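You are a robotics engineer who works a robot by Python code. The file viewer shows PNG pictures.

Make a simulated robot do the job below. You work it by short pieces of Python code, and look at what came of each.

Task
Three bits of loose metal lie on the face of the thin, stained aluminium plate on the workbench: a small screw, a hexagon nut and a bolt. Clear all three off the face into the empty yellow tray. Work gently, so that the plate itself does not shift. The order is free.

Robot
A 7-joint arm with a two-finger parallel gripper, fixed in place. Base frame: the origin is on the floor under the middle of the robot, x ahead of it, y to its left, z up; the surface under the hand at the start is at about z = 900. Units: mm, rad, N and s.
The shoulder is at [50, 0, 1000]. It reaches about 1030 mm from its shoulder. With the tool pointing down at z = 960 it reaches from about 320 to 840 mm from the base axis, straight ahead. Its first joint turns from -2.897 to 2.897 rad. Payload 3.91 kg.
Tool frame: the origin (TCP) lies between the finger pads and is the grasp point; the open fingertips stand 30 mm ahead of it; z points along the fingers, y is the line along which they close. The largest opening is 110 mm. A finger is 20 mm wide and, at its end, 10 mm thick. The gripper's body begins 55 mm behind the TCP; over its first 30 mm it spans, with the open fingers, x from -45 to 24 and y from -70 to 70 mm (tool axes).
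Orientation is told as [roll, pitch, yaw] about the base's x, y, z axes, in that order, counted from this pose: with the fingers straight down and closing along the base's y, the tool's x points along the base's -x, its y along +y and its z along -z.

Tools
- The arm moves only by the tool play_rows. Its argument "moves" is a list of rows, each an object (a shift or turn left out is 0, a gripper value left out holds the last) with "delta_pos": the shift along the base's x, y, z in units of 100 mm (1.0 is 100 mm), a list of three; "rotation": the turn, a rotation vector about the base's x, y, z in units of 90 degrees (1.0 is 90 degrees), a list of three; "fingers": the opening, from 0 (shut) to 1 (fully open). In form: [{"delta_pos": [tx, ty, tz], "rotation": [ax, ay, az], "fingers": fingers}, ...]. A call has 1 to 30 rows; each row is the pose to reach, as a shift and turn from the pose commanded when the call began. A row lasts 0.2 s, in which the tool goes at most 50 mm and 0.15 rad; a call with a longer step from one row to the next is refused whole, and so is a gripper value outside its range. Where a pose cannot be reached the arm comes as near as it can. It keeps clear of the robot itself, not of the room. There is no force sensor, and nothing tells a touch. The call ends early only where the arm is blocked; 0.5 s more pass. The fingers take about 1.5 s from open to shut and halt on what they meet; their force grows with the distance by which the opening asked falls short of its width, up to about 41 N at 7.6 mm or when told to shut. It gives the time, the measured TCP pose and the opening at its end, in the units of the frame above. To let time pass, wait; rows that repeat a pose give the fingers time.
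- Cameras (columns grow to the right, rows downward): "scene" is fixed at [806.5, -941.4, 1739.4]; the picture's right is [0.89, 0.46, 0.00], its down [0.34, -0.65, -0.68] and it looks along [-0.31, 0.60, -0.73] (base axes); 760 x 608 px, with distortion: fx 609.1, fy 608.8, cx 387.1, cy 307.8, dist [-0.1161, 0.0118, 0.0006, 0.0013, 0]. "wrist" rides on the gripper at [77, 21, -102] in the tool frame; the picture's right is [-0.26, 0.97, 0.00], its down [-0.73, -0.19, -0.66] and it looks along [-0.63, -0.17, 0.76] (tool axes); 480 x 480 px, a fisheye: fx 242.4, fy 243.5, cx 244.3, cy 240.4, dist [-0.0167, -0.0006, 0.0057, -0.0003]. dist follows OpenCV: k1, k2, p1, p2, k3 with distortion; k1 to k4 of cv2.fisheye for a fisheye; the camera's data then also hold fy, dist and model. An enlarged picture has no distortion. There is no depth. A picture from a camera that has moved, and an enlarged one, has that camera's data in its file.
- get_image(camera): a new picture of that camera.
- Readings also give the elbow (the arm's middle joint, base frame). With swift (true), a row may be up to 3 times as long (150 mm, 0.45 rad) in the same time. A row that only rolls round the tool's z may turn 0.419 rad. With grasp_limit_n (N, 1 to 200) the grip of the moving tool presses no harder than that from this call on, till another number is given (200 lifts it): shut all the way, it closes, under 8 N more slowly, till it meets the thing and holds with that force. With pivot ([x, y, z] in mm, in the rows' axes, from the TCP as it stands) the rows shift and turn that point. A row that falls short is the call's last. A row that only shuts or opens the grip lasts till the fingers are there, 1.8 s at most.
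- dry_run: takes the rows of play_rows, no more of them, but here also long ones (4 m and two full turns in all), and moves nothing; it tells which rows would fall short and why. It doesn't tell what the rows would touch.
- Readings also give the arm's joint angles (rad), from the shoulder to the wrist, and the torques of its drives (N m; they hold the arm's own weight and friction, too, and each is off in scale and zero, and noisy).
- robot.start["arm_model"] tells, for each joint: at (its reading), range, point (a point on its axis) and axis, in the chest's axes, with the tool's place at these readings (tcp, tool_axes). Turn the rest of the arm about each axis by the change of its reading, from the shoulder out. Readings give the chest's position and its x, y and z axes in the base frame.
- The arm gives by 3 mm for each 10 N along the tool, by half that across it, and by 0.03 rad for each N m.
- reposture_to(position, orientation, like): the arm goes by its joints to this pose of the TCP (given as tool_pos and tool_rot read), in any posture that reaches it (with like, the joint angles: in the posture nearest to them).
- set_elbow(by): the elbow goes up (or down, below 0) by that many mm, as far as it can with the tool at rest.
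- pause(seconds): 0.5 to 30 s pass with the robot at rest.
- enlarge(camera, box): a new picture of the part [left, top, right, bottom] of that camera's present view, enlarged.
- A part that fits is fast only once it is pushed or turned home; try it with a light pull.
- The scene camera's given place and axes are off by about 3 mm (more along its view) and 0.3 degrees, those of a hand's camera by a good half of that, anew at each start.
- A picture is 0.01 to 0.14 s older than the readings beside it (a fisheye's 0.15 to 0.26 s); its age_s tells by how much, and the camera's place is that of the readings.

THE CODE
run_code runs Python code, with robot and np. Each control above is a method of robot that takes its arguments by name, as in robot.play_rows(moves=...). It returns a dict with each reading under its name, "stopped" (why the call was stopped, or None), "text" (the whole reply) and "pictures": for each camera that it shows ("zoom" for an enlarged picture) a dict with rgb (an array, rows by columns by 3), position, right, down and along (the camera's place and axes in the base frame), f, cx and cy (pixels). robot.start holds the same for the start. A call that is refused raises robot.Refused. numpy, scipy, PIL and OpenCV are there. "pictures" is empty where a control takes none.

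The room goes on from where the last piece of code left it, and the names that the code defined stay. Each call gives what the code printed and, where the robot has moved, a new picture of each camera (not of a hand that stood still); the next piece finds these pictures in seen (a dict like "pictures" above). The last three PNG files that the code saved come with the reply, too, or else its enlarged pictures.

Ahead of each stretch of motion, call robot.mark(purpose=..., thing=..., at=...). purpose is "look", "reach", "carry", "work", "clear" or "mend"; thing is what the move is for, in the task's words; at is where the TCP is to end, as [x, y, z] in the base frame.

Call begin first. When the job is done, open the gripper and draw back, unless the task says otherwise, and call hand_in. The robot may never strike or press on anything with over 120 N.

Request:
begin()

```text
The code runs in /workdir/runs/start0.
t: 0.0
tool_pos: [390.1, -435.2, 1161.5]
tool_rot: [0.0, 0.001, -0.001]
width: 109.9
joint angles: [0.876, 0.272, -0.038, 1.464, 0.01, 1.405, -0.916]
joint torques: [-1.26, -19.55, -2.47, -9.91, -0.09, 0.15, -0.05]
elbow: [146.8, -115.2, 1393.9]
chest position: [-0.4, 0.5, 999.8]
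chest axes: [[1.0, 0.0, 0.0], [0.0, 1.0, 0.0], [0.0, 0.0, 1.0]]
at 0 s; pictures: scene, wrist
```

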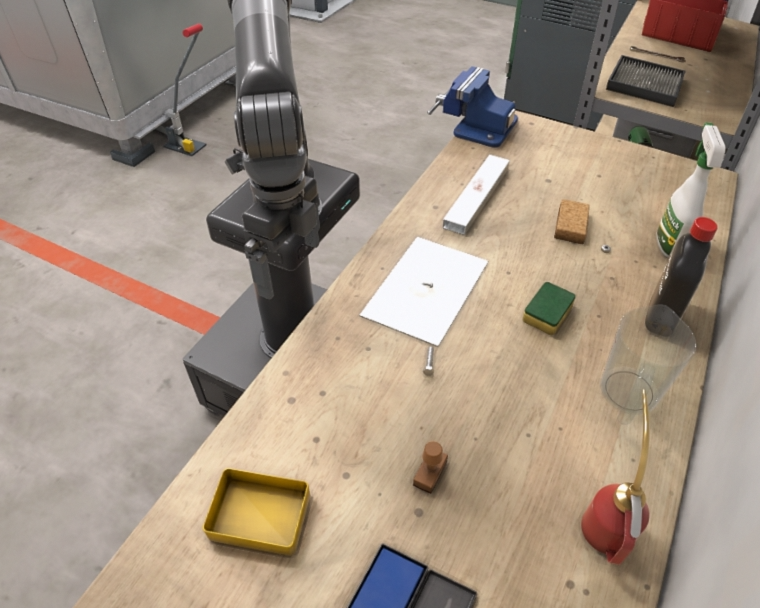

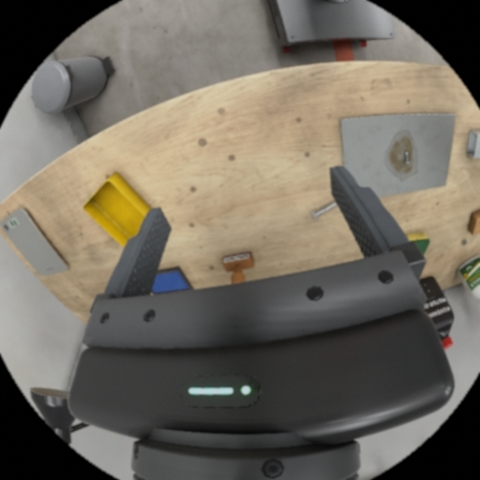

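```python
print(robot.start.keys())
print(robot.start['text'])
print({k:(v if k!='rgb' else v.shape) for k,v in robot.start['pictures']['scene'].items()})
print({k:(v if k!='rgb' else v.shape) for k,v in robot.start['pictures']['wrist'].items()})
z1=robot.enlarge(camera='scene',box=[350,225,500,385])
z2=robot.enlarge(camera='wrist',box=[330,95,470,225])
print(z1['text'])
print({k:(v if k!='rgb' else v.shape) for k,v in z1['pictures']['zoom'].items()})
print({k:(v if k!='rgb' else v.shape) for k,v in z2['pictures']['zoom'].items()})
```

```text
dict_keys(['stopped', 'text', 't', 'tool_pos', 'tool_rot', 'width', 'joint angles', 'joint torques', 'elbow', 'chest position', 'chest axes', 'pictures', 'arm_model'])
t: 0.0
tool_pos: [390.1, -435.2, 1161.5]
tool_rot: [0.0, 0.001, -0.001]
width: 109.9
joint angles: [0.876, 0.272, -0.038, 1.464, 0.01, 1.405, -0.916]
joint torques: [-1.26, -19.55, -2.47, -9.91, -0.09, 0.15, -0.05]
elbow: [146.8, -115.2, 1393.9]
chest position: [-0.4, 0.5, 999.8]
chest axes: [[1.0, 0.0, 0.0], [0.0, 1.0, 0.0], [0.0, 0.0, 1.0]]
{'position': array([ 806.5, -941.4, 1739.4]), 'right': array([0.8879, 0.46  , 0.    ]), 'down': array([ 0.3377, -0.6517, -0.6791]), 'along': array([-0.3124,  0.603 , -0.734 ]), 'f': 609.1, 'cx': 387.1, 'cy': 307.8, 'fy': 608.8, 'dist': array([-0.1161,  0.0118,  0.0006,  0.0013,  0.    ]), 'model': 'radial', 'age_s': 0.094, 'rgb': (608, 760, 3)}
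{'position': array([ 312.2, -414.4, 1264.5]), 'right': array([2.572e-01, 9.663e-01, 5.000e-04]), 'down': array([ 0.7298, -0.1945,  0.6554]), 'along': array([ 0.6335, -0.1682, -0.7552]), 'f': 242.4, 'cx': 244.3, 'cy': 240.4, 'fy': 243.5, 'dist': array([-0.0167, -0.0006,  0.0057, -0.0003]), 'model': 'fisheye', 'age_s': 0.231, 'rgb': (480, 480, 3)}
3.77 times; it has an f, cx and cy of its own
{'position': array([ 806.5, -941.4, 1739.4]), 'right': array([0.8879, 0.46  , 0.    ]), 'down': array([ 0.3377, -0.6517, -0.6791]), 'along': array([-0.3124,  0.603 , -0.734 ]), 'f': 2295.3, 'cx': 236.1, 'cy': 314.0, 'age_s': 0.094, 'rgb': (607, 760, 3)}
{'position': array([ 312.2, -414.4, 1264.5]), 'right': array([2.572e-01, 9.663e-01, 5.000e-04]), 'down': array([ 0.7298, -0.1945,  0.6554]), 'along': array([ 0.6335, -0.1682, -0.7552]), 'f': 351.9, 'cx': -130.6, 'cy': 447.1, 'age_s': 0.231, 'rgb': (480, 480, 3)}
at 0 s; pictures: 002_zoom.png, 003_zoom.png
```

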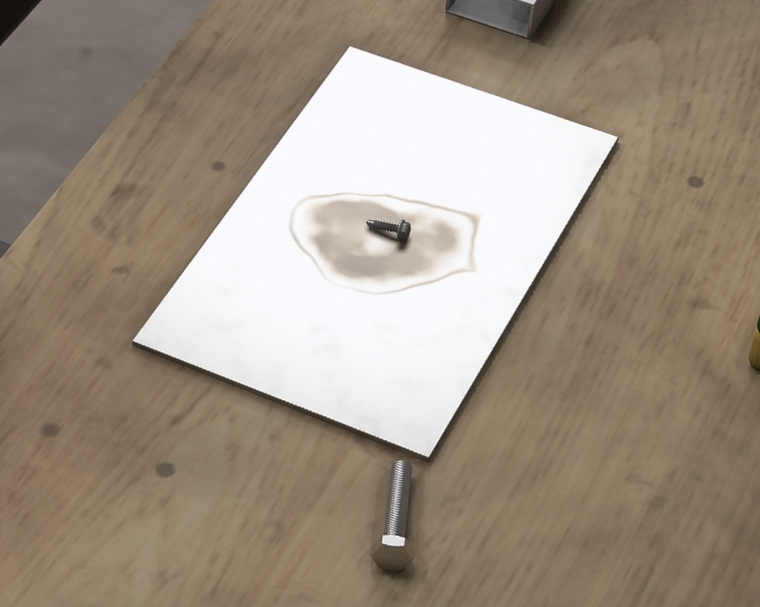

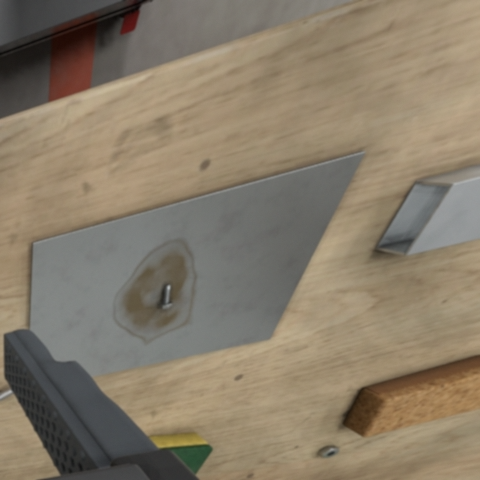

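```python
z3=robot.enlarge(camera='scene',box=[400,255,460,315])
z4=robot.enlarge(camera='scene',box=[540,185,660,285])
z5=robot.enlarge(camera='scene',box=[185,445,335,575])
```

```text
at 0 s; pictures: 004_zoom.png, 005_zoom.png, 006_zoom.png
```

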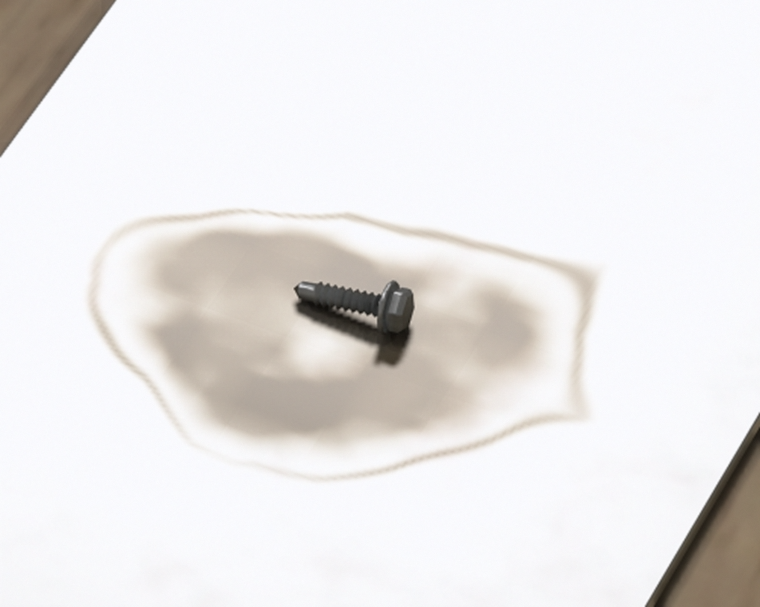

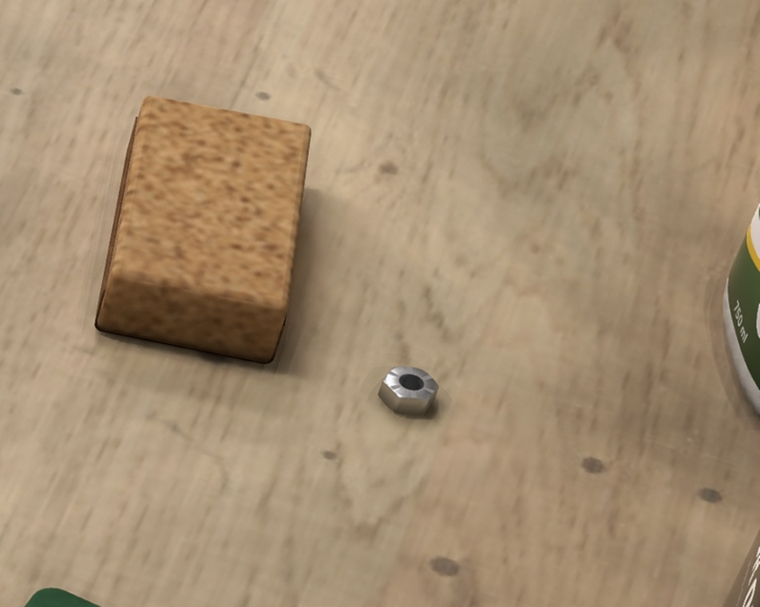

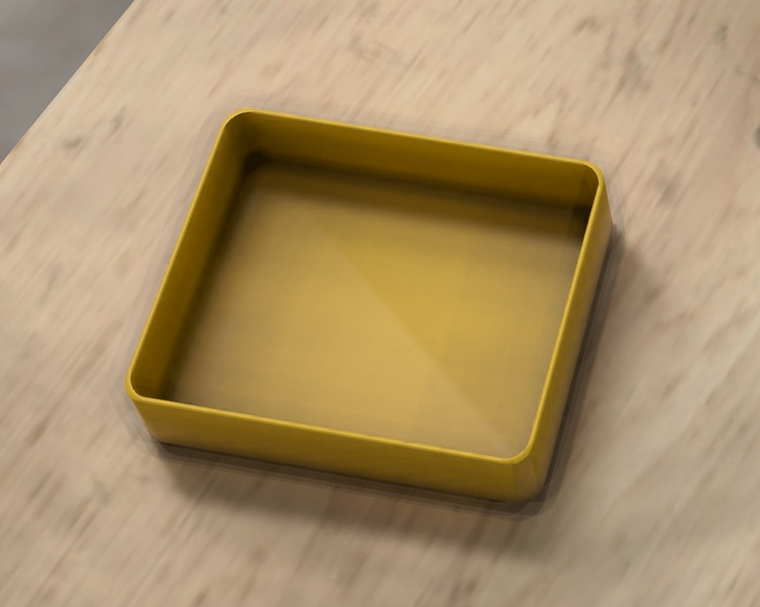

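```python
z6=robot.enlarge(camera='scene',box=[400,40,760,330])
z7=robot.enlarge(camera='scene',box=[300,320,720,608])
z8=robot.enlarge(camera='wrist',box=[0,130,200,330])
```

```text
at 0 s; pictures: 007_zoom.png, 008_zoom.png, 009_zoom.png
```

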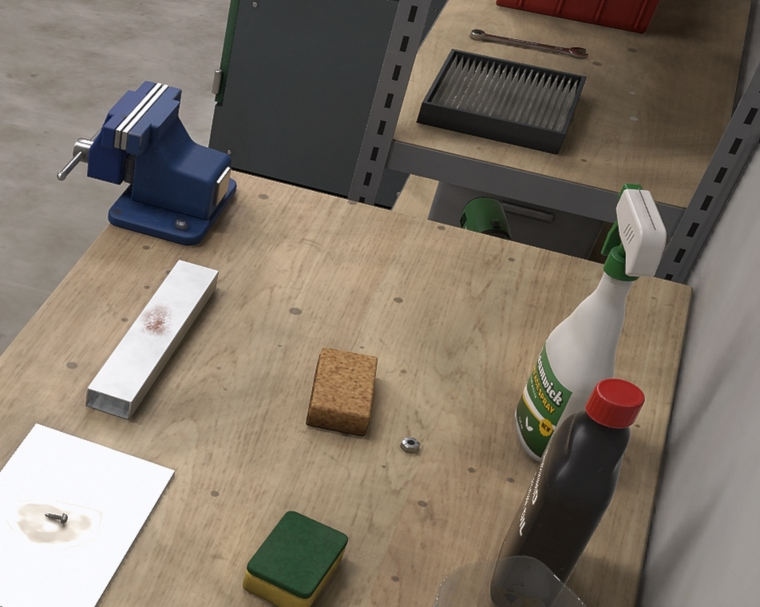

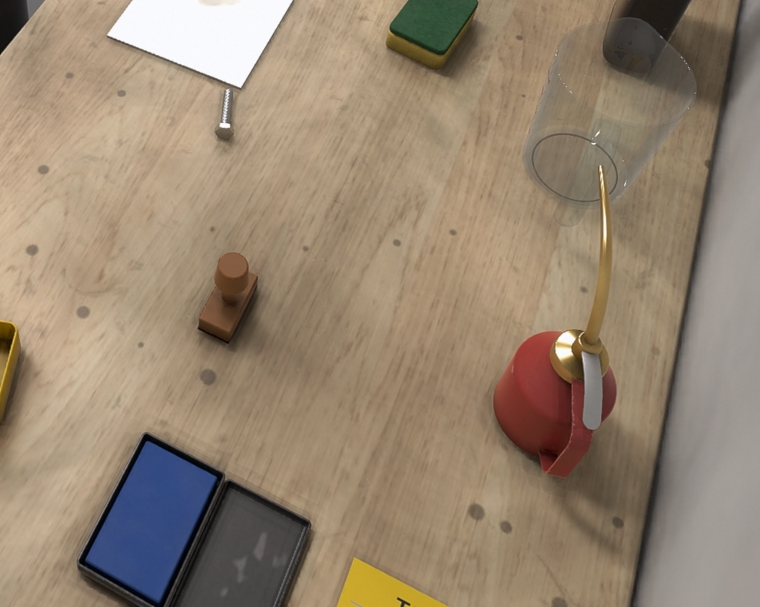

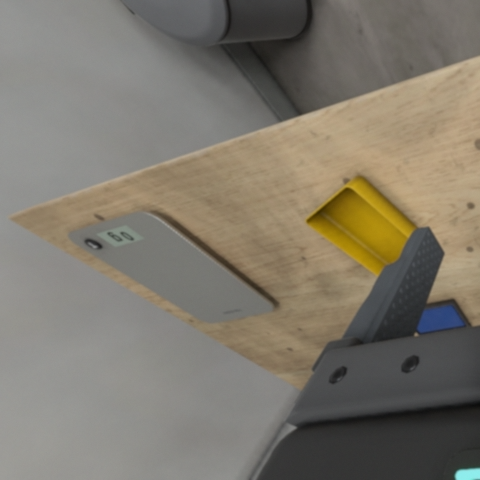

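```python
z9=robot.enlarge(camera='wrist',box=[0,200,80,285])
z10=robot.enlarge(camera='scene',box=[420,140,540,245])
z11=robot.enlarge(camera='scene',box=[400,330,460,385])
```

```text
at 0 s; pictures: 010_zoom.png, 011_zoom.png, 012_zoom.png
```

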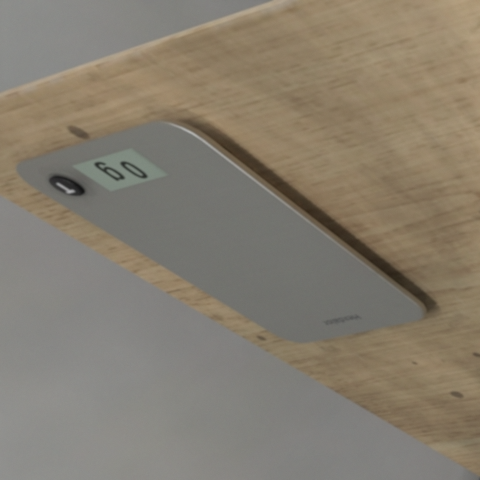

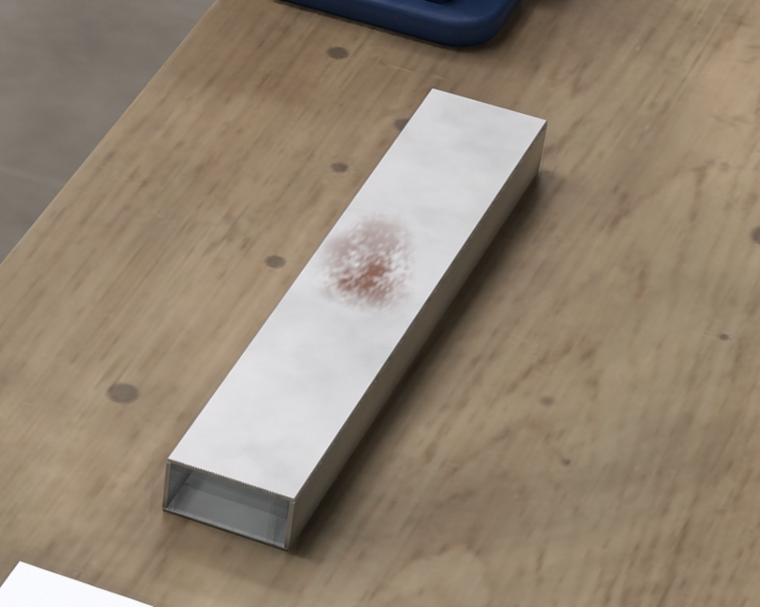

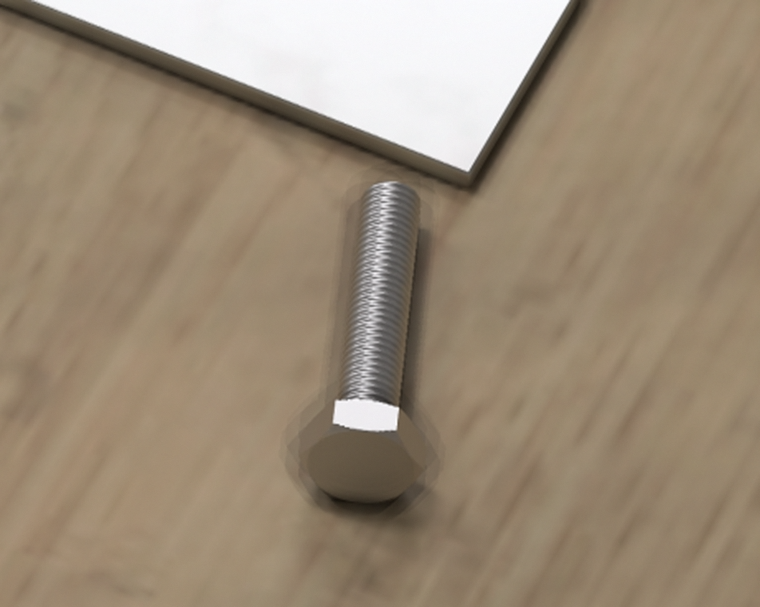

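```python
import cv2
from scipy.spatial.transform import Rotation as Rot
def ray(p,u,v):
    if 'dist' in p and p.get('model')=='fisheye':
        K=np.array([[p['f'],0,p['cx']],[0,p['fy'],p['cy']],[0,0,1]])
        x,y=cv2.fisheye.undistortPoints(np.array([[[u,v]]],float),K,np.array(p['dist']))[0,0]
    elif 'dist' in p:
        K=np.array([[p['f'],0,p['cx']],[0,p['fy'],p['cy']],[0,0,1]])
        x,y=cv2.undistortPoints(np.array([[[u,v]]],float),K,np.array(p['dist']))[0,0]
    else:
        x=(u-p['cx'])/p['f']; y=(v-p['cy'])/p['f']
    d=p['right']*x+p['down']*y+p['along']
    return np.array(p['position']),d/np.linalg.norm(d)
def onz(p,u,v,z):
    o,d=ray(p,u,v); return o+d*(z-o[2])/d[2]
def tri(rs):
    A=np.zeros((3,3));b=np.zeros(3)
    for o,d in rs:
        M=np.eye(3)-np.outer(d,d);A+=M;b+=M@o
    X=np.linalg.solve(A,b)
    return X,[float(np.linalg.norm(np.cross(X-o,d))) for o,d in rs]
def proj(p,X):
    d=np.array(X,float)-p['position']; c=np.array([d@p['right'],d@p['down'],d@p['along']])
    if 'dist' in p:
        K=np.array([[p['f'],0,p['cx']],[0,p['fy'],p['cy']],[0,0,1]])
        if p['model']=='fisheye':
            return cv2.fisheye.projectPoints(c.reshape(1,1,3),np.zeros(3),np.zeros(3),K,np.array(p['dist']))[0][0,0]
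        return cv2.projectPoints(c.reshape(1,1,3),np.zeros(3),np.zeros(3),K,np.array(p['dist']))[0][0,0]
    return np.array([p['cx']+p['f']*c[0]/c[2],p['cy']+p['f']*c[1]/c[2]])
Z=lambda z:z['pictures']['zoom']
np.set_printoptions(precision=1,suppress=True)
for n,a,b in [('c1',(133,342),(33,242)),('c2',(350,46),(365,153)),('c3',(618,137),(272,337)),('screwhead',(404,229),(165,304)),('tip',(367,223),(169,284))]:
    print(n,tri([ray(Z(z1),*a),ray(Z(z2),*b)]))
print('nut',tri([ray(Z(z4),410,383),ray(Z(z2),329,451)]))
for n,a in [('c1',(133,342)),('c2',(350,46)),('c3',(618,137)),('c4',(429,457))]:
    print(n,onz(Z(z1),*a,903))
print('screw',onz(Z(z3),295,291,905),onz(Z(z3),402,311,908))
print('bolt',onz(Z(z11),391,205,905),onz(Z(z11),365,465,908))
print('nut',onz(Z(z4),410,382,908))
for a in [(236,108),(607,163),(524,467),(123,396)]: print('tray',onz(Z(z5),*a,930))
print(robot.start['arm_model'])
```

```text
c1 (array([ 414.9, -291.4,  903.1]), [2.5596054372802692, 2.559605437280261])
c2 (array([416.4, -49.9, 911. ]), [2.3215202481379498, 2.321520248137982])
c3 (array([572.6, -44.4, 905.2]), [2.604046172292895, 2.6040461722929398])
screwhead (array([ 502.6, -166.5,  910.9]), [1.9140882675350708, 1.9140882675349338])
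tip (array([ 483.3, -168.1,  909.2]), [3.079254602111317, 3.0792546021113116])
nut (array([778.7, 105.8, 907.1]), [1.1010499427782916, 1.101049942778366])
c1 [ 414.2 -294.2  903. ]
c2 [413.3 -44.7 903. ]
c3 [572.5 -45.9 903. ]
c4 [ 573.  -293.8  903. ]
screw [ 481.5 -168.6  905. ] [ 503.1 -166.9  908. ]
bolt [ 565.1 -307.3  905. ] [ 583.8 -358.3  908. ]
nut [778.7 103.4 908. ]
tray [ 398.5 -672.3  930. ]
tray [ 518.9 -632.1  930. ]
tray [ 549.8 -727.6  930. ]
tray [ 428.  -766.2  930. ]
{'at': [0.8765, 0.27262, -0.03875, 1.46381, 0.01065, 1.40534, -0.9156], 'range': [[-2.86234, 2.86234], [-1.46608, 2.05949], [-2.56563, 2.56563], [0.03491, 2.56563], [-2.86234, 2.86234], [-2.00713, 2.00713], [-3.00197, 3.00197]], 'point': [[50.0, 0.0, -179.8], [50.0, 0.0, 0.2], [71.7, -26.1, 121.6], [145.5, -117.2, 394.1], [226.8, -222.2, 412.0], [390.2, -434.9, 367.3], [390.3, -434.9, 297.3]], 'axis': [[0.0, 0.0, -1.0], [0.7685, 0.6399, 0.0], [0.1723, -0.207, 0.9631], [0.7918, 0.6107, -0.0104], [0.601, -0.7821, -0.1647], [0.7929, 0.6093, 0.0001], [0.0001, 0.0, -1.0]], 'slides': [False, False, False, False, False, False, False], 'tcp': [390.3, -434.9, 162.3], 'tool_axes': [[-1.0, -0.0001, -0.0001], [-0.0001, 1.0, 0.0], [0.0001, 0.0, -1.0]]}
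at 0 s; pictures: none, as the robot has not moved
```

```python
from scipy.interpolate import CubicSpline, PchipInterpolator
from PIL import Image, ImageDraw
R0=np.diag([-1.,1,-1])
cmd={'p':np.array([390.2,-435.1,1161.8]),'R':Rot.identity(),'f':1.0}
def ori(yaw,lean=0,leandir=0):
    # lean: fingers point outwards towards azimuth leandir (deg)
    a=np.radians(leandir)
    ax=np.array([np.sin(a),-np.cos(a),0])
    return Rot.from_rotvec(ax*np.radians(lean))*Rot.from_euler('z',yaw,degrees=True)
def row(p,R,f,c=None):
    c=c or cmd
    return {'delta_pos':[float(x) for x in (np.array(p)-c['p'])/100],'rotation':[float(x) for x in (R*c['R'].inv()).as_rotvec()/(np.pi/2)],'fingers':float(f)}
print(ori(0,10,0).apply([0,0,-1])*100)
for name,p,R in [('bolt',[577,-340,932],ori(-70)),('tray c',[474,-700,940],ori(-70)),('tray c hi',[474,-700,1000],ori(-70)),('tray near',[455,-680,940],ori(-70)),('tray near hi',[455,-680,1000],ori(-70)),
   ('tray lean8',[474,-700,940],ori(-70,8,-58)),('tray lean8 hi',[474,-700,1000],ori(-70,8,-58)),('nut',[779,104,932],ori(0)),('nut hi',[779,104,1010],ori(0))]:
    r=robot.dry_run(moves=[row(p,R,0.4)])
    print(name,r['text'])
```

```text
[ 17.4   0.  -98.5]
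bolt every row is in reach
tray c would fall short: row 1 (row 1: the arm is stretched; short by 11.0 mm and 0.035 rad; no clear posture reaches the last pose from here; it does with the tool turned by [-0.227, -0.471, 0.0] rad about the base axes)
tray c hi would fall short: row 1 (row 1: the arm is stretched; short by 29.0 mm and 0.105 rad; no clear posture reaches the last pose from here; it does with the tool turned by [-0.227, -0.471, 0.0] rad about the base axes)
tray near every row is in reach
tray near hi every row is in reach
tray lean8 every row is in reach
tray lean8 hi every row is in reach
nut every row is in reach
nut hi every row is in reach
at 0 s; pictures: scene, wrist
```

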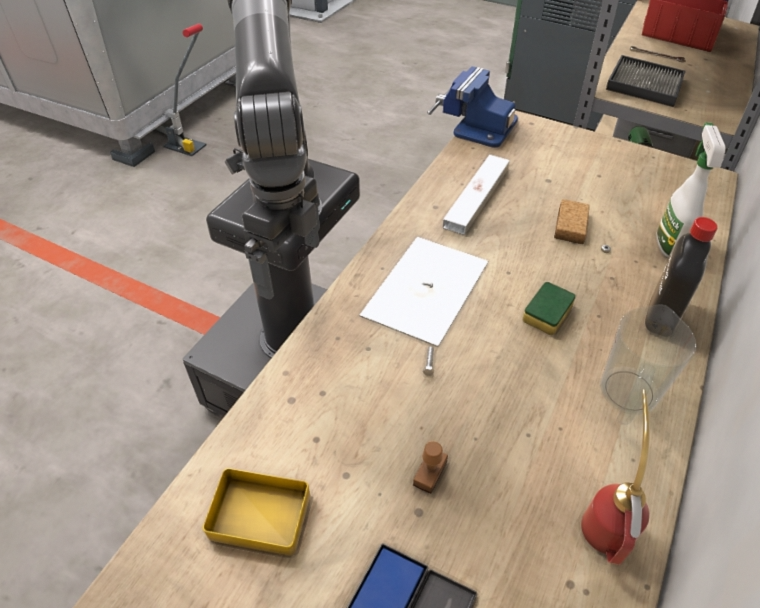

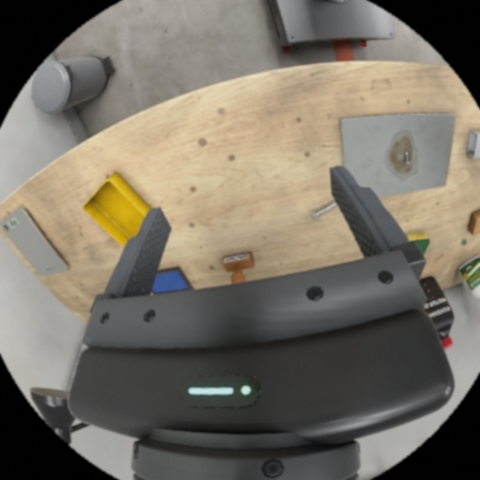

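```python
a1=robot.enlarge(camera='wrist',box=[300,150,380,230])
a2=robot.enlarge(camera='wrist',box=[115,185,195,265])
a3=robot.enlarge(camera='wrist',box=[365,115,445,195])
def toolpose(r):
    return np.array(r['tool_pos']),Rot.from_euler('xyz',r['tool_rot']).as_matrix()@R0
P,RR=toolpose(robot.start)
def tips(p,P,RR,w,col=(255,0,0),img=None):
    im=img or Image.fromarray(p['rgb']); d=ImageDraw.Draw(im)
    for s in (1,-1):
        pts=[proj(p,P+RR@np.array([x,s*y,30])) for x,y in [(10,w/2),(-10,w/2),(-10,w/2+10),(10,w/2+10)]]
        d.line([tuple(q) for q in pts+pts[:1]],fill=col)
    return im
im=Image.new('RGB',(960,480)); im.paste(tips(Z(a2),P,RR,110),(0,0)); im.paste(tips(Z(a1),P,RR,110),(480,0)); im.resize((1440,720),Image.BICUBIC).save('t.png')
Image.fromarray(Z(a3)['rgb']).resize((960,960),Image.BICUBIC).save('t2.png')
```

```text
at 0 s; pictures: t.png, t2.png
```

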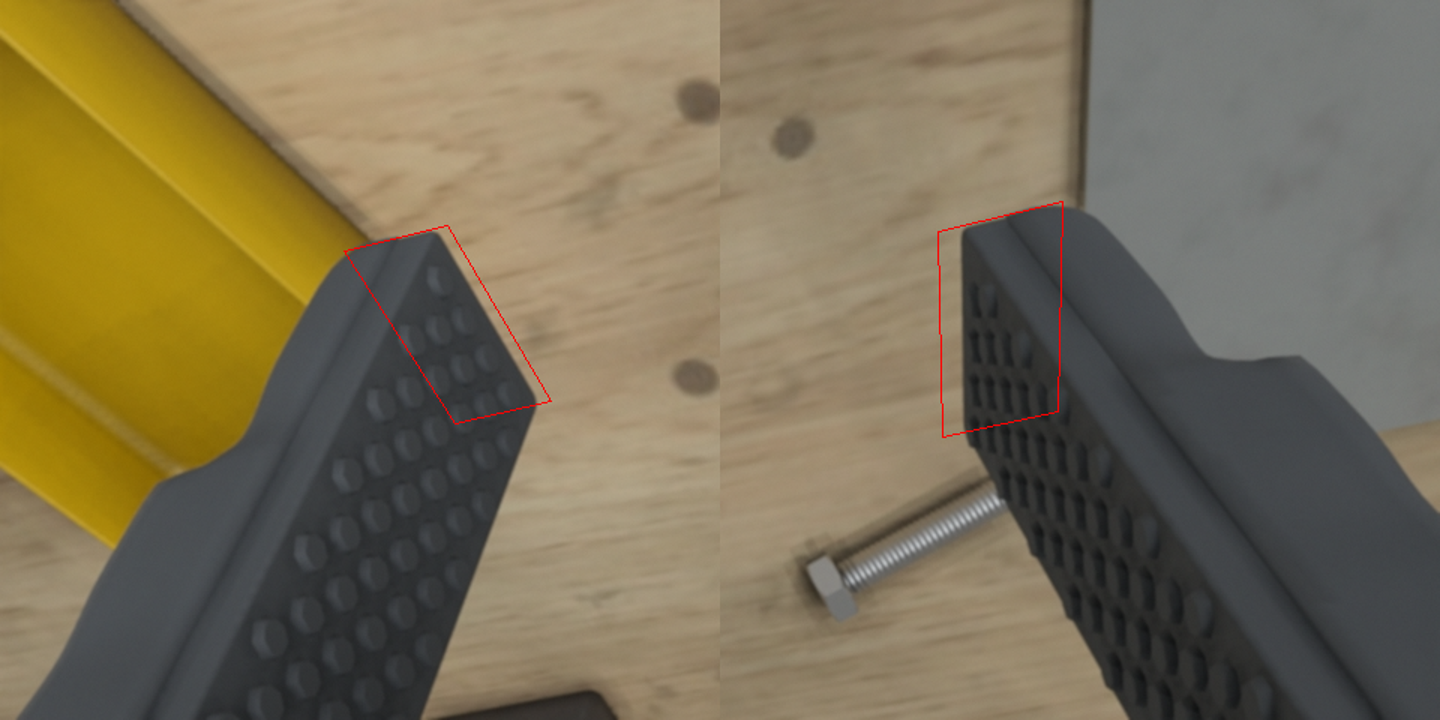

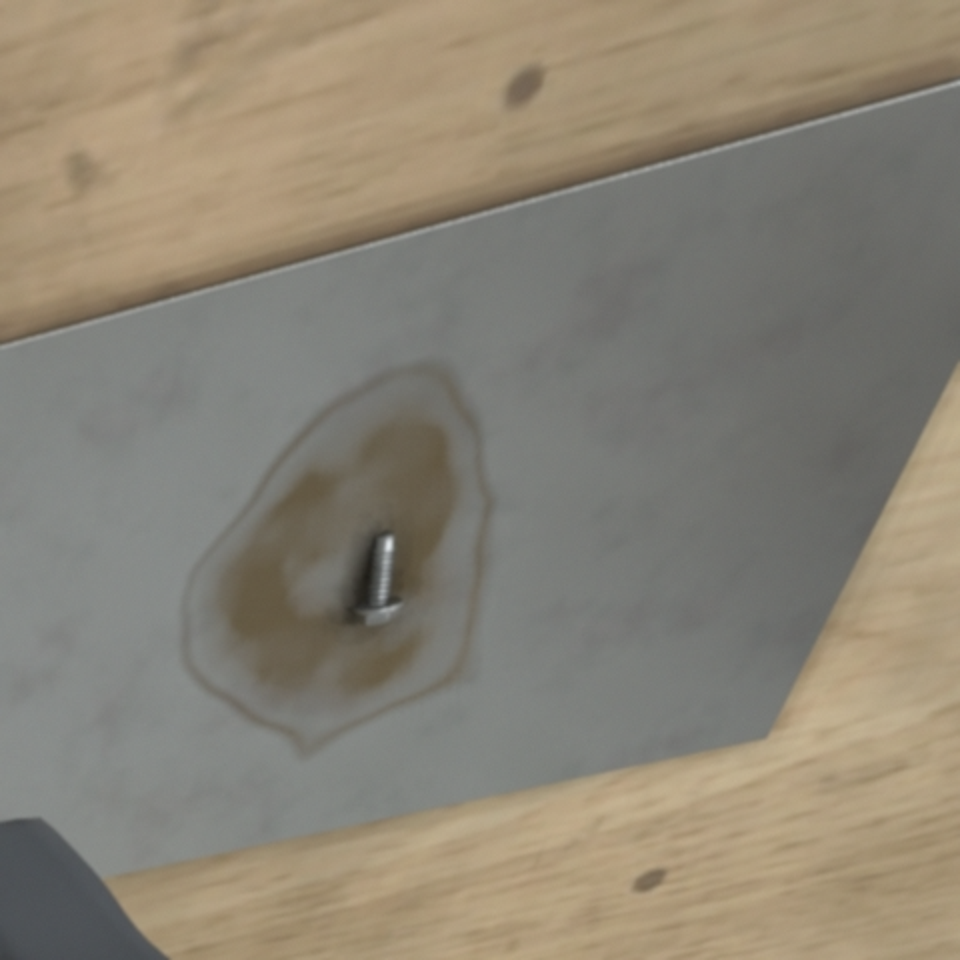

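```python
from scipy.spatial.transform import Slerp
def plan(pts,R1,f1=None,vmax=42,wmax=0.13,rot_span=(0,1),f_span=(0,0.8),round_mm=40,nmin=3,c=None):
    """smooth path from the commanded pose through pts (corners rounded), eased in and out"""
    c=c or cmd
    P=[c['p']]+[np.array(p,float) for p in pts]
    dense=[P[0]]
    for i in range(1,len(P)-1):
        a,b,d=P[i-1],P[i],P[i+1]
        rm=round_mm[i-1] if hasattr(round_mm,'__len__') else round_mm
        la=np.linalg.norm(b-a); ld=np.linalg.norm(d-b)
        ra=min(rm,la*(0.9 if i==1 else 0.5)); rd=min(rm,ld*(0.9 if i==len(P)-2 else 0.5))
        s=b+(a-b)/la*ra; e=b+(d-b)/ld*rd
        for t in np.linspace(0,1,25): dense.append((1-t)**2*s+2*t*(1-t)*b+t*t*e)
    dense.append(P[-1]); dense=np.array(dense)
    S=np.r_[0,np.cumsum(np.linalg.norm(np.diff(dense,axis=0),axis=1)+1e-9)]
    sl=Slerp([0,1],Rot.concatenate([c['R'],R1]))
    f1=c['f'] if f1 is None else f1
    def ease(t,a=0.3):
        t=np.clip(t,0,1); v=1/(1-a)
        return np.where(t<a,v*t*t/(2*a),np.where(t>1-a,1-v*(1-t)**2/(2*a),v*(t-a/2)))
    for n in range(nmin,60):
        t=np.arange(0,n+1)/n
        s=ease(t)*S[-1]
        pp=np.stack([np.interp(s,S,dense[:,k]) for k in range(3)],1)
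        rr=sl(np.clip(ease((t-rot_span[0])/(rot_span[1]-rot_span[0]),0.25),0,1))
        ff=c['f']+(f1-c['f'])*np.clip((t-f_span[0])/(f_span[1]-f_span[0]),0,1)
        if np.linalg.norm(np.diff(pp,axis=0),axis=1).max()<=vmax and max((rr[i+1]*rr[i].inv()).magnitude() for i in range(n))<=wmax: break
    return [(pp[i],rr[i],float(ff[i])) for i in range(1,n+1)]
def play(seq,**kw):
    global last
    rows=[row(*q) for q in seq]
    last=robot.play_rows(moves=rows,**kw)
    cmd['p'],cmd['R'],cmd['f']=np.array(seq[-1][0]),seq[-1][1],seq[-1][2]
    print(len(rows),'rows; stopped:',last['stopped'],'| cmd',cmd['p'],cmd['R'].as_euler('xyz').round(3).tolist(),'\n',last['text'])
    return last
def dry(seq):
    print(len(seq),robot.dry_run(moves=[row(*q) for q in seq])['text'])
seq=plan([[575.7,-336.2,1040],[575.7,-336.2,980]],ori(-70),f1=40/110,rot_span=(0,0.95),round_mm=60)
for q in seq: print(q[0],q[1].as_euler('xyz',degrees=True),round(q[2],2))
dry(seq)
robot.mark(purpose='reach',thing='bolt',at=[575.7,-336.2,932])
r1=play(seq)
```

```text
[ 392.9 -433.7 1160. ] [ 0.   0.  -1.1] 0.94
[ 401.1 -429.3 1154.7] [ 0.   0.  -4.2] 0.89
[ 414.7 -422.1 1145.7] [ 0.   0.  -9.5] 0.83
[ 433.7 -411.9 1133.3] [  0.    0.  -16.4] 0.77
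[ 456.4 -399.8 1118.3] [  0.    0.  -23.4] 0.72
[ 479.2 -387.6 1103.4] [  0.    0.  -30.4] 0.66
[ 502.  -375.5 1088.4] [  0.    0.  -37.5] 0.6
[ 524.9 -363.3 1073.4] [  0.    0.  -44.5] 0.55
[ 546.7 -351.6 1056.7] [  0.    0.  -51.5] 0.49
[ 564.  -342.4 1034.5] [  0.    0.  -58.5] 0.43
[ 572.8 -337.8 1011.7] [  0.    0.  -64.4] 0.38
[ 575.4 -336.4  994.2] [  0.    0.  -68.2] 0.36
[ 575.7 -336.2  983.6] [  0.    0.  -69.9] 0.36
[ 575.7 -336.2  980. ] [  0.   0. -70.] 0.36
14 every row is in reach
14 rows; stopped: None | cmd [ 575.7 -336.2  980. ] [0.0, 0.0, -1.222] 
 t: 3.2
tool_pos: [575.3, -334.8, 980.1]
tool_rot: [-0.003, 0.001, -1.224]
width: 40.6
joint angles: [0.456, 0.55, -0.159, 1.515, 0.091, 1.084, 0.588]
joint torques: [-1.58, -24.63, -3.27, -9.69, -0.14, 0.11, -0.11]
elbow: [274.0, -117.3, 1336.7]
joints allow a turn about the tool's z of: [2.967, -4.363]
chest position: [-0.3, 0.5, 999.8]
chest axes: [[1.0, 0.0, -0.0001], [0.0, 1.0, 0.0], [0.0001, 0.0, 1.0]]
at 3 s; pictures: scene, wrist
```

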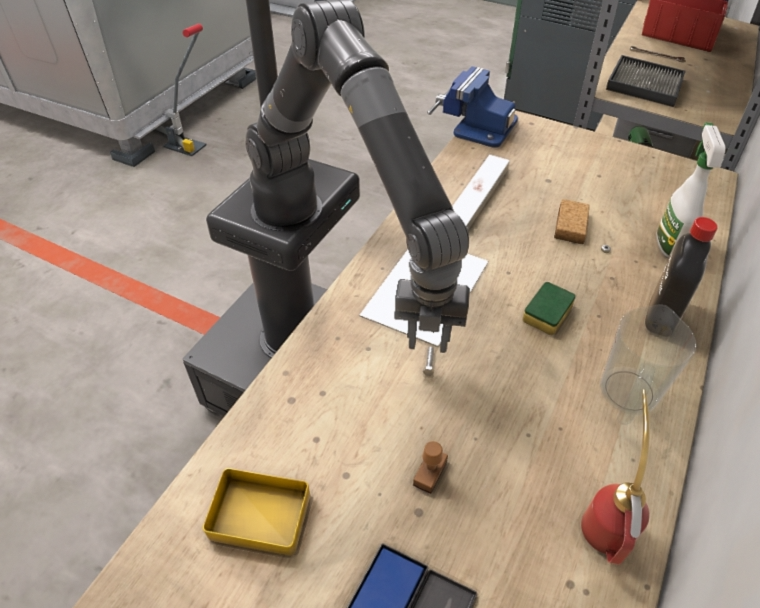

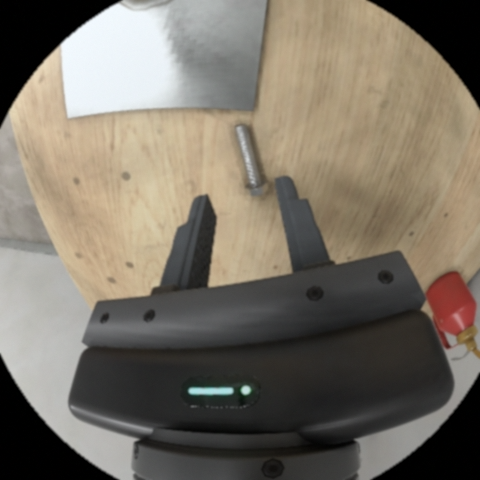

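```python
w1=seen['wrist']; s1=seen['scene']
b1=robot.enlarge(camera='wrist',box=[180,90,320,230])
b2=robot.enlarge(camera='scene',box=[385,305,475,385])
P,RR=toolpose(r1)
tips(Z(b1),P,RR,40.6).resize((960,960),Image.BICUBIC).save('t.png')
tips(Z(b2),P,RR,40.6).save('t2.png')
b3=robot.enlarge(camera='wrist',box=[40,90,200,250])
Image.fromarray(Z(b3)['rgb']).resize((960,960),Image.BICUBIC).save('t3.png')
```

```text
at 3 s; pictures: t.png, t2.png, t3.png
```

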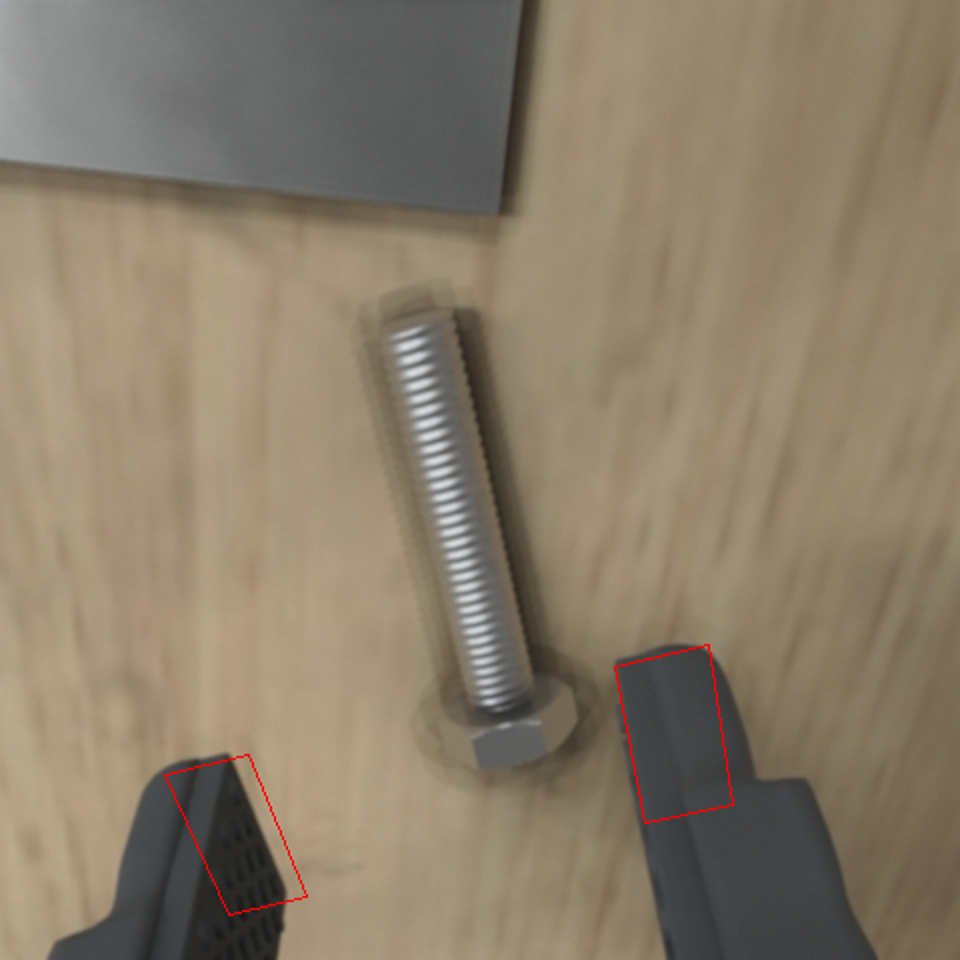

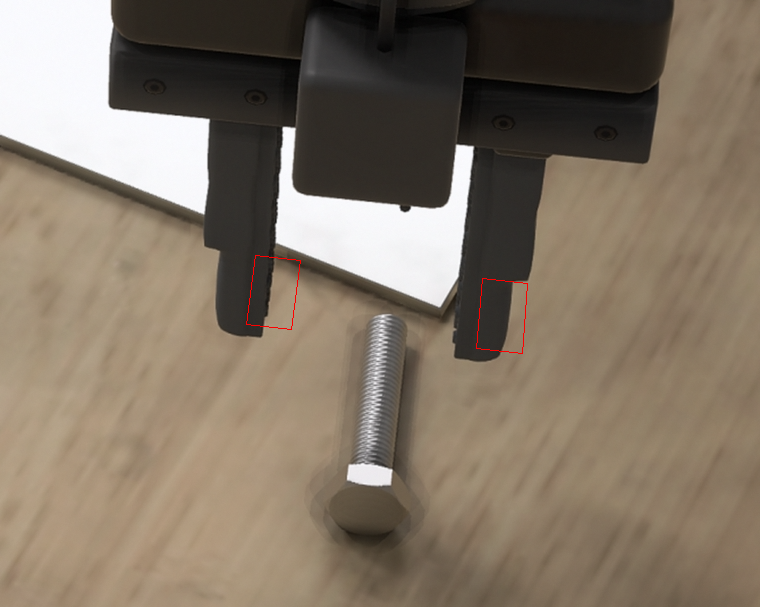

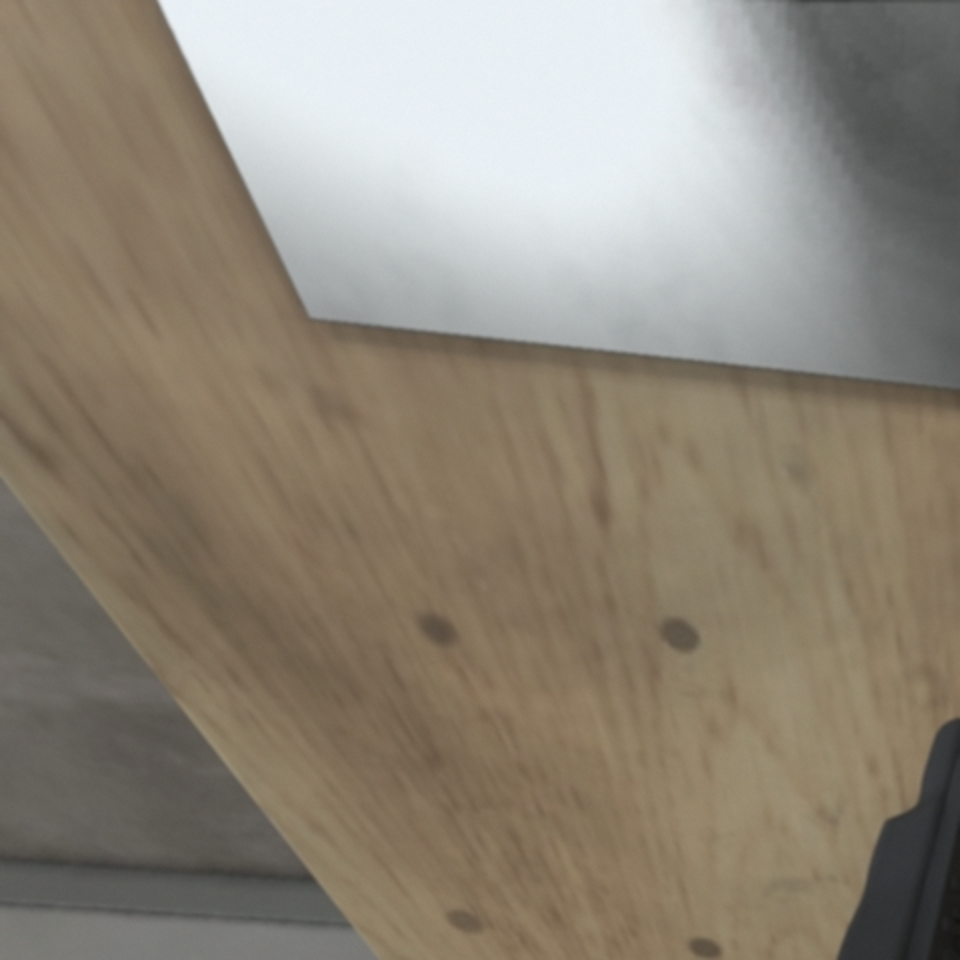

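```python
from scipy.optimize import least_squares
def cen(p,u,v,r=14):
    g=p['rgb'].astype(float).sum(2); u0,v0=u,v
    for _ in range(4):
        yy,xx=np.mgrid[0:g.shape[0],0:g.shape[1]]
        d=np.hypot(xx-u,yy-v); bg=np.median(g[(d>r)&(d<r+4)]); m=d<=r
        w=np.clip(bg-g,0,None)*m; w=np.clip(w-0.4*w.max(),0,None)
        u,v=(w*xx).sum()/w.sum(),(w*yy).sum()/w.sum()
    return u,v
views={'w0':toolpose(robot.start),'w1':toolpose(r1)}
obs=[]  # (name, view, pic, u, v, sigma px)
def add(n,view,z,u,v,s=1.0,c=None):
    p=Z(z) if 'pictures' in z else z
    if c: u,v=cen(p,u,v,c)
    obs.append((n,view,p,u,v,s))
add('p_c1','s',z1,133,342);add('p_c1','w0',z2,33,242);add('p_c1','w1',b3,155,158.5)
add('p_c4','s',z11,469,171,2);add('p_c4','w1',b1,249,106)
add('p_c2','s',z1,350,46);add('p_c2','w0',z2,365,153,1.5)
add('p_c3','s',z1,618,137);add('p_c3','w0',a3,383.5,368.5,1.5)
add('t_A','s',z1,50,430,c=14);add('t_A','w1',b3,219,314.5,c=14)
add('t_B','s',z1,165,470,c=14);add('t_B','w1',b3,339.5,317,c=14);add('t_B','w0',a1,48.7,91.3,c=20)
add('t_C','s',z1,218,166,c=11);add('t_C','w0',a3,262,43,c=17)
add('t_D','s',z1,695,182,c=12);add('t_D','w0',a3,325,440,c=12)
add('t_E','s',robot.start['pictures']['scene'],292,400,.4,c=6);add('t_E','w0',robot.start['pictures']['wrist'],202,142,.4,c=6);add('t_E','w1',w1,77,255,.5,c=5)
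add('t_F','s',robot.start['pictures']['scene'],316,440,.4,c=6);add('t_F','w0',a2,466,67,1.5);add('t_F','w1',w1,111,280,.5,c=5)
add('t_G','s',robot.start['pictures']['scene'],346,476,.4,c=6);add('t_G','w0',a2,463,251,1.5)
add('x_nut','s',z4,410,383,2);add('x_nut','w0',z2,329,451,1.5)
fobs=[('w0','w0',Z(a2),-1,10,110,437/1.5,231/1.5),('w0','w0',Z(a2),-1,-10,110,538/1.5,405/1.5),
('w0','w0',Z(a1),1,10,110,242/1.5,231/1.5),('w0','w0',Z(a1),1,-10,110,246/1.5,440/1.5),
('w1','w1',Z(b1),-1,10,40.6,229/2,753/2),('w1','w1',Z(b1),-1,-10,40.6,287/2,893/2),('w1','w1',Z(b1),1,10,40.6,614/2,660/2),
('s','w1',Z(b2),-1,-10,40.6,262,337),('s','w1',Z(b2),1,-10,40.6,455,358)]
cal={}
def corr(p,view,x=None):
    x=cal['x'] if x is None else x
    q=dict(p)
    if view=='s':
        dp=x[0:3]; dR=Rot.from_rotvec(x[3:6]*1e-3).as_matrix()
    else:
        P,RR=views[view] if isinstance(view,str) else view
        dp=RR@x[6:9]; dR=Rot.from_rotvec(RR@x[9:12]*1e-3).as_matrix()
    q['position']=p['position']+dp
    for k in ('right','down','along'): q[k]=dR@p[k]
    return q
def BA(verbose=True):
    names=sorted({o[0] for o in obs}); vn=sorted(views)
    X0=[]
    for n in names:
        o=[o for o in obs if o[0]==n][0]; X0+=list(onz(o[2],o[3],o[4],902))
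    nb=16; x0=np.r_[np.zeros(12),900,903,1,0,np.zeros(6*len(vn)),X0]
    def vc(p,view,x):
        q=corr(p,view,x)
        if view!='s':
            e=x[nb+6*vn.index(view):][:6]; dR=Rot.from_rotvec(e[3:]*1e-3).as_matrix(); P=views[view][0]
            q['position']=P+dR@(q['position']-P)+e[:3]
            for k in ('right','down','along'): q[k]=dR@q[k]
        return q
    def res(x,show=False):
        X=dict(zip(names,x[nb+6*len(vn):].reshape(-1,3))); r=[]
        for n,view,p,u,v,s in obs:
            e=(proj(vc(p,view,x),X[n])-[u,v]); r+=list(e/s)
            if show and np.linalg.norm(e/s)>1.5: print('res',n,view,e)
        for cam,view,p,s,fx,w,u,v in fobs:
            P,RR=views[view]; ev=x[nb+6*vn.index(view):][:6]
            Xf=P+ev[:3]+Rot.from_rotvec(ev[3:]*1e-3).apply(RR@np.array([fx,s*(w/2+x[14]),30+x[15]]))
            e=proj(vc(p,cam,x),Xf)-[u,v]; r+=list(e/2)
            if show: print('f',cam,view,s,fx,e)
        for n in names:
            if n[0]=='t': r.append((X[n][2]-x[12])/0.05)
            if n[0]=='p': r.append((X[n][2]-x[13])/0.05)
        r+=list(x[0:3]/3)+list(x[3:6]/4)+list(x[6:9]/1.5)+list(x[9:12]/2.5)+[(x[14]-0.5)/1,x[15]/0.3,(x[13]-x[12]-3)/1]
        for i in range(len(vn)): r+=list(x[nb+6*i:][:3]/0.3)+list(x[nb+6*i+3:][:3]/1.2)
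        return np.array(r)
    s=least_squares(res,x0,loss='soft_l1',f_scale=1.5); x=s.x; cal['x']=x
    C=np.linalg.inv(s.jac.T@s.jac); sd=np.sqrt(np.diag(C))
    cal['X']=dict(zip(names,x[nb+6*len(vn):].reshape(-1,3))); cal['vc']=lambda p,view:vc(p,view,x)
    if verbose:
        res(x,True); print('cost',s.cost,'scene',x[:6],'wrist',x[6:12],'table/plate/delta',x[12:16],sd[12:16]); print('view errs',x[nb:nb+6*len(vn)].reshape(-1,6))
        for n in names[:30]: print(n,cal['X'][n])
BA()
vc=cal['vc']
print('bolt head top face',tri([ray(vc(Z(z11),'s'),366,415),ray(vc(Z(b1),'w1'),255,372)]))
zt=cal['x'][12]
print('bolt tip top',onz(vc(Z(z11),'s'),391,182,zt+10),onz(vc(Z(b1),'w1'),211,162,zt+10))
```

```text
res t_E w0 [ 0.8 -0.7]
res t_E w1 [31.6 25.7]
res t_F w0 [ 0.7 -2.6]
res t_F w1 [54.9 26.4]
f w0 w0 -1 10 [-4. -2.]
f w0 w0 -1 -10 [-2.3 -0.2]
f w0 w0 1 10 [-2.1 -0.2]
f w0 w0 1 -10 [-3.3 -1.5]
f w1 w1 -1 10 [4.8 2.2]
f w1 w1 -1 -10 [4.7 3.9]
f w1 w1 1 10 [7.2 3. ]
f s w1 -1 -10 [0.2 0.5]
f s w1 1 -10 [ 2.2 -0.3]
cost 441.3113562147363 scene [ 2.8 -1.4  3.   3.1 -2.2 -1. ] wrist [-0.4 -0.8  0.7 -1.4  1.3 -6.3] table/plate/delta [897.2 900.9   1.2  -0. ] [0.7 0.7 0.2 0.3]
view errs [[-0.2  0.3 -0.3  1.6  1.5 -0.5]
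 [ 0.2 -0.3  0.3 -1.2  0.1  3.1]]
p_c1 [ 416.1 -287.7  900.9]
p_c2 [415.9 -35.7 900.9]
p_c3 [575.9 -36.1 900.9]
p_c4 [ 576.2 -287.3  900.9]
t_A [ 407.6 -353.5  897.2]
t_B [ 467.7 -349.1  897.2]
t_C [ 393.6 -153.   897.2]
t_D [623.7 -46.  897.2]
t_E [ 405.7 -504.9  897.2]
t_F [ 482.1 -549.6  897.2]
t_G [ 555.4 -581.7  897.2]
x_nut [784.2 120.4 900.9]
bolt head top face (array([ 585.4, -349.1,  913.7]), [0.13120814417146853, 0.1312081441715649])
bolt tip top [ 567.8 -299.9  907.2] [ 568.4 -298.5  907.2]
at 3 s; pictures: none, as the robot has not moved
```

```python
for nm,p in [('w0',Z(a1)),('w0',Z(a2)),('w0',robot.start['pictures']['wrist']),('w1',Z(b1)),('w1',w1)]:
    P,RR=views[nm]; print(nm,np.round(RR.T@(p['position']-P),2).tolist(),np.round(RR.T@p['along'],4).tolist(),np.round(RR.T@p['right'],4).tolist())
obs=[o for o in obs if not (o[0] in('t_E','t_F') and o[1]=='w1')]
BA()
def projN(p,X):
    d=X-p['position']; c=np.stack([d@p['right'],d@p['down'],d@p['along']],-1)
    x=c[...,0]/c[...,2]; y=c[...,1]/c[...,2]
    if 'dist' in p:
        k=p['dist']
        if p['model']=='fisheye':
            r=np.hypot(c[...,0],c[...,1]); th=np.arctan2(r,c[...,2]); td=th*(1+k[0]*th**2+k[1]*th**4+k[2]*th**6+k[3]*th**8)
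            x=c[...,0]/r*td; y=c[...,1]/r*td
        else:
            r2=x*x+y*y; rad=1+k[0]*r2+k[1]*r2*r2+k[4]*r2**3
            x,y=x*rad+2*k[2]*x*y+k[3]*(r2+2*x*x),y*rad+k[2]*(r2+2*y*y)+2*k[3]*x*y
        return p['cx']+p['f']*x,p['cy']+p['fy']*y
    return p['cx']+p['f']*x,p['cy']+p['f']*y
def ortho(p,x0,x1,y0,y1,z,res=1.0):
    # image: rows = -y... columns = +x, rows = decreasing y
    xs=np.arange(x0,x1,res); ys=np.arange(y1,y0,-res); XX,YY=np.meshgrid(xs,ys)
    u,v=projN(p,np.stack([XX,YY,np.full_like(XX,z)],-1))
    return cv2.remap(p['rgb'],u.astype('f4'),v.astype('f4'),cv2.INTER_CUBIC)
vc=cal['vc']; zt=cal['x'][12]
ims=[ortho(vc(p,v),330,830,-800,0,zt) for p,v in [(robot.start['pictures']['scene'],'s'),(robot.start['pictures']['wrist'],'w0'),(w1,'w1')]]
Image.fromarray(np.hstack(ims)).save('t.png')
```

```text
w0 [78.02, 20.72, -102.92] [-0.6344, -0.1676, 0.7546] [-0.2562, 0.9666, -0.0008]
w0 [78.02, 20.72, -102.92] [-0.6344, -0.1676, 0.7546] [-0.2562, 0.9666, -0.0008]
w0 [78.02, 20.72, -102.92] [-0.6344, -0.1676, 0.7546] [-0.2562, 0.9666, -0.0008]
w1 [78.76, 19.19, -102.08] [-0.6351, -0.167, 0.7542] [-0.2559, 0.9667, -0.0014]
w1 [78.76, 19.19, -102.08] [-0.6351, -0.167, 0.7542] [-0.2559, 0.9667, -0.0014]
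res t_B w1 [0.3 1.5]
f w0 w0 -1 10 [-3.5 -1.9]
f w0 w0 -1 -10 [-1.7 -0. ]
f w0 w0 1 10 [-1.6 -0.7]
f w0 w0 1 -10 [-2.7 -1.7]
f w1 w1 -1 10 [5.4 2.1]
f w1 w1 -1 -10 [5.3 3.9]
f w1 w1 1 10 [7.3 2.9]
f s w1 -1 -10 [-0.2  0.2]
f s w1 1 -10 [ 1.  -0.2]
cost 27.00624996629002 scene [ 2.7 -1.7  1.8  4.1 -2.5 -0.7] wrist [-0.6 -0.9  0.8 -1.7  1.8 -5.8] table/plate/delta [897.4 900.9   1.1  -0. ] [0.7 0.7 0.2 0.3]
view errs [[-0.1  0.3 -0.1  1.3  0.7  0.3]
 [ 0.1 -0.3  0.1 -0.4  0.1  0.6]]
p_c1 [ 416.3 -287.4  900.9]
p_c2 [416.  -35.8 900.9]
p_c3 [575.9 -36.1 900.9]
p_c4 [ 576.2 -287.3  900.9]
t_A [ 407.8 -353.2  897.4]
t_B [ 467.9 -349.1  897.4]
t_C [ 393.8 -153.3  897.4]
t_D [623.7 -46.1 897.4]
t_E [ 406.9 -505.9  897.4]
t_F [ 483.1 -550.1  897.4]
t_G [ 555.7 -581.7  897.4]
x_nut [784.  120.1 901.5]
at 3 s; pictures: t.png
```

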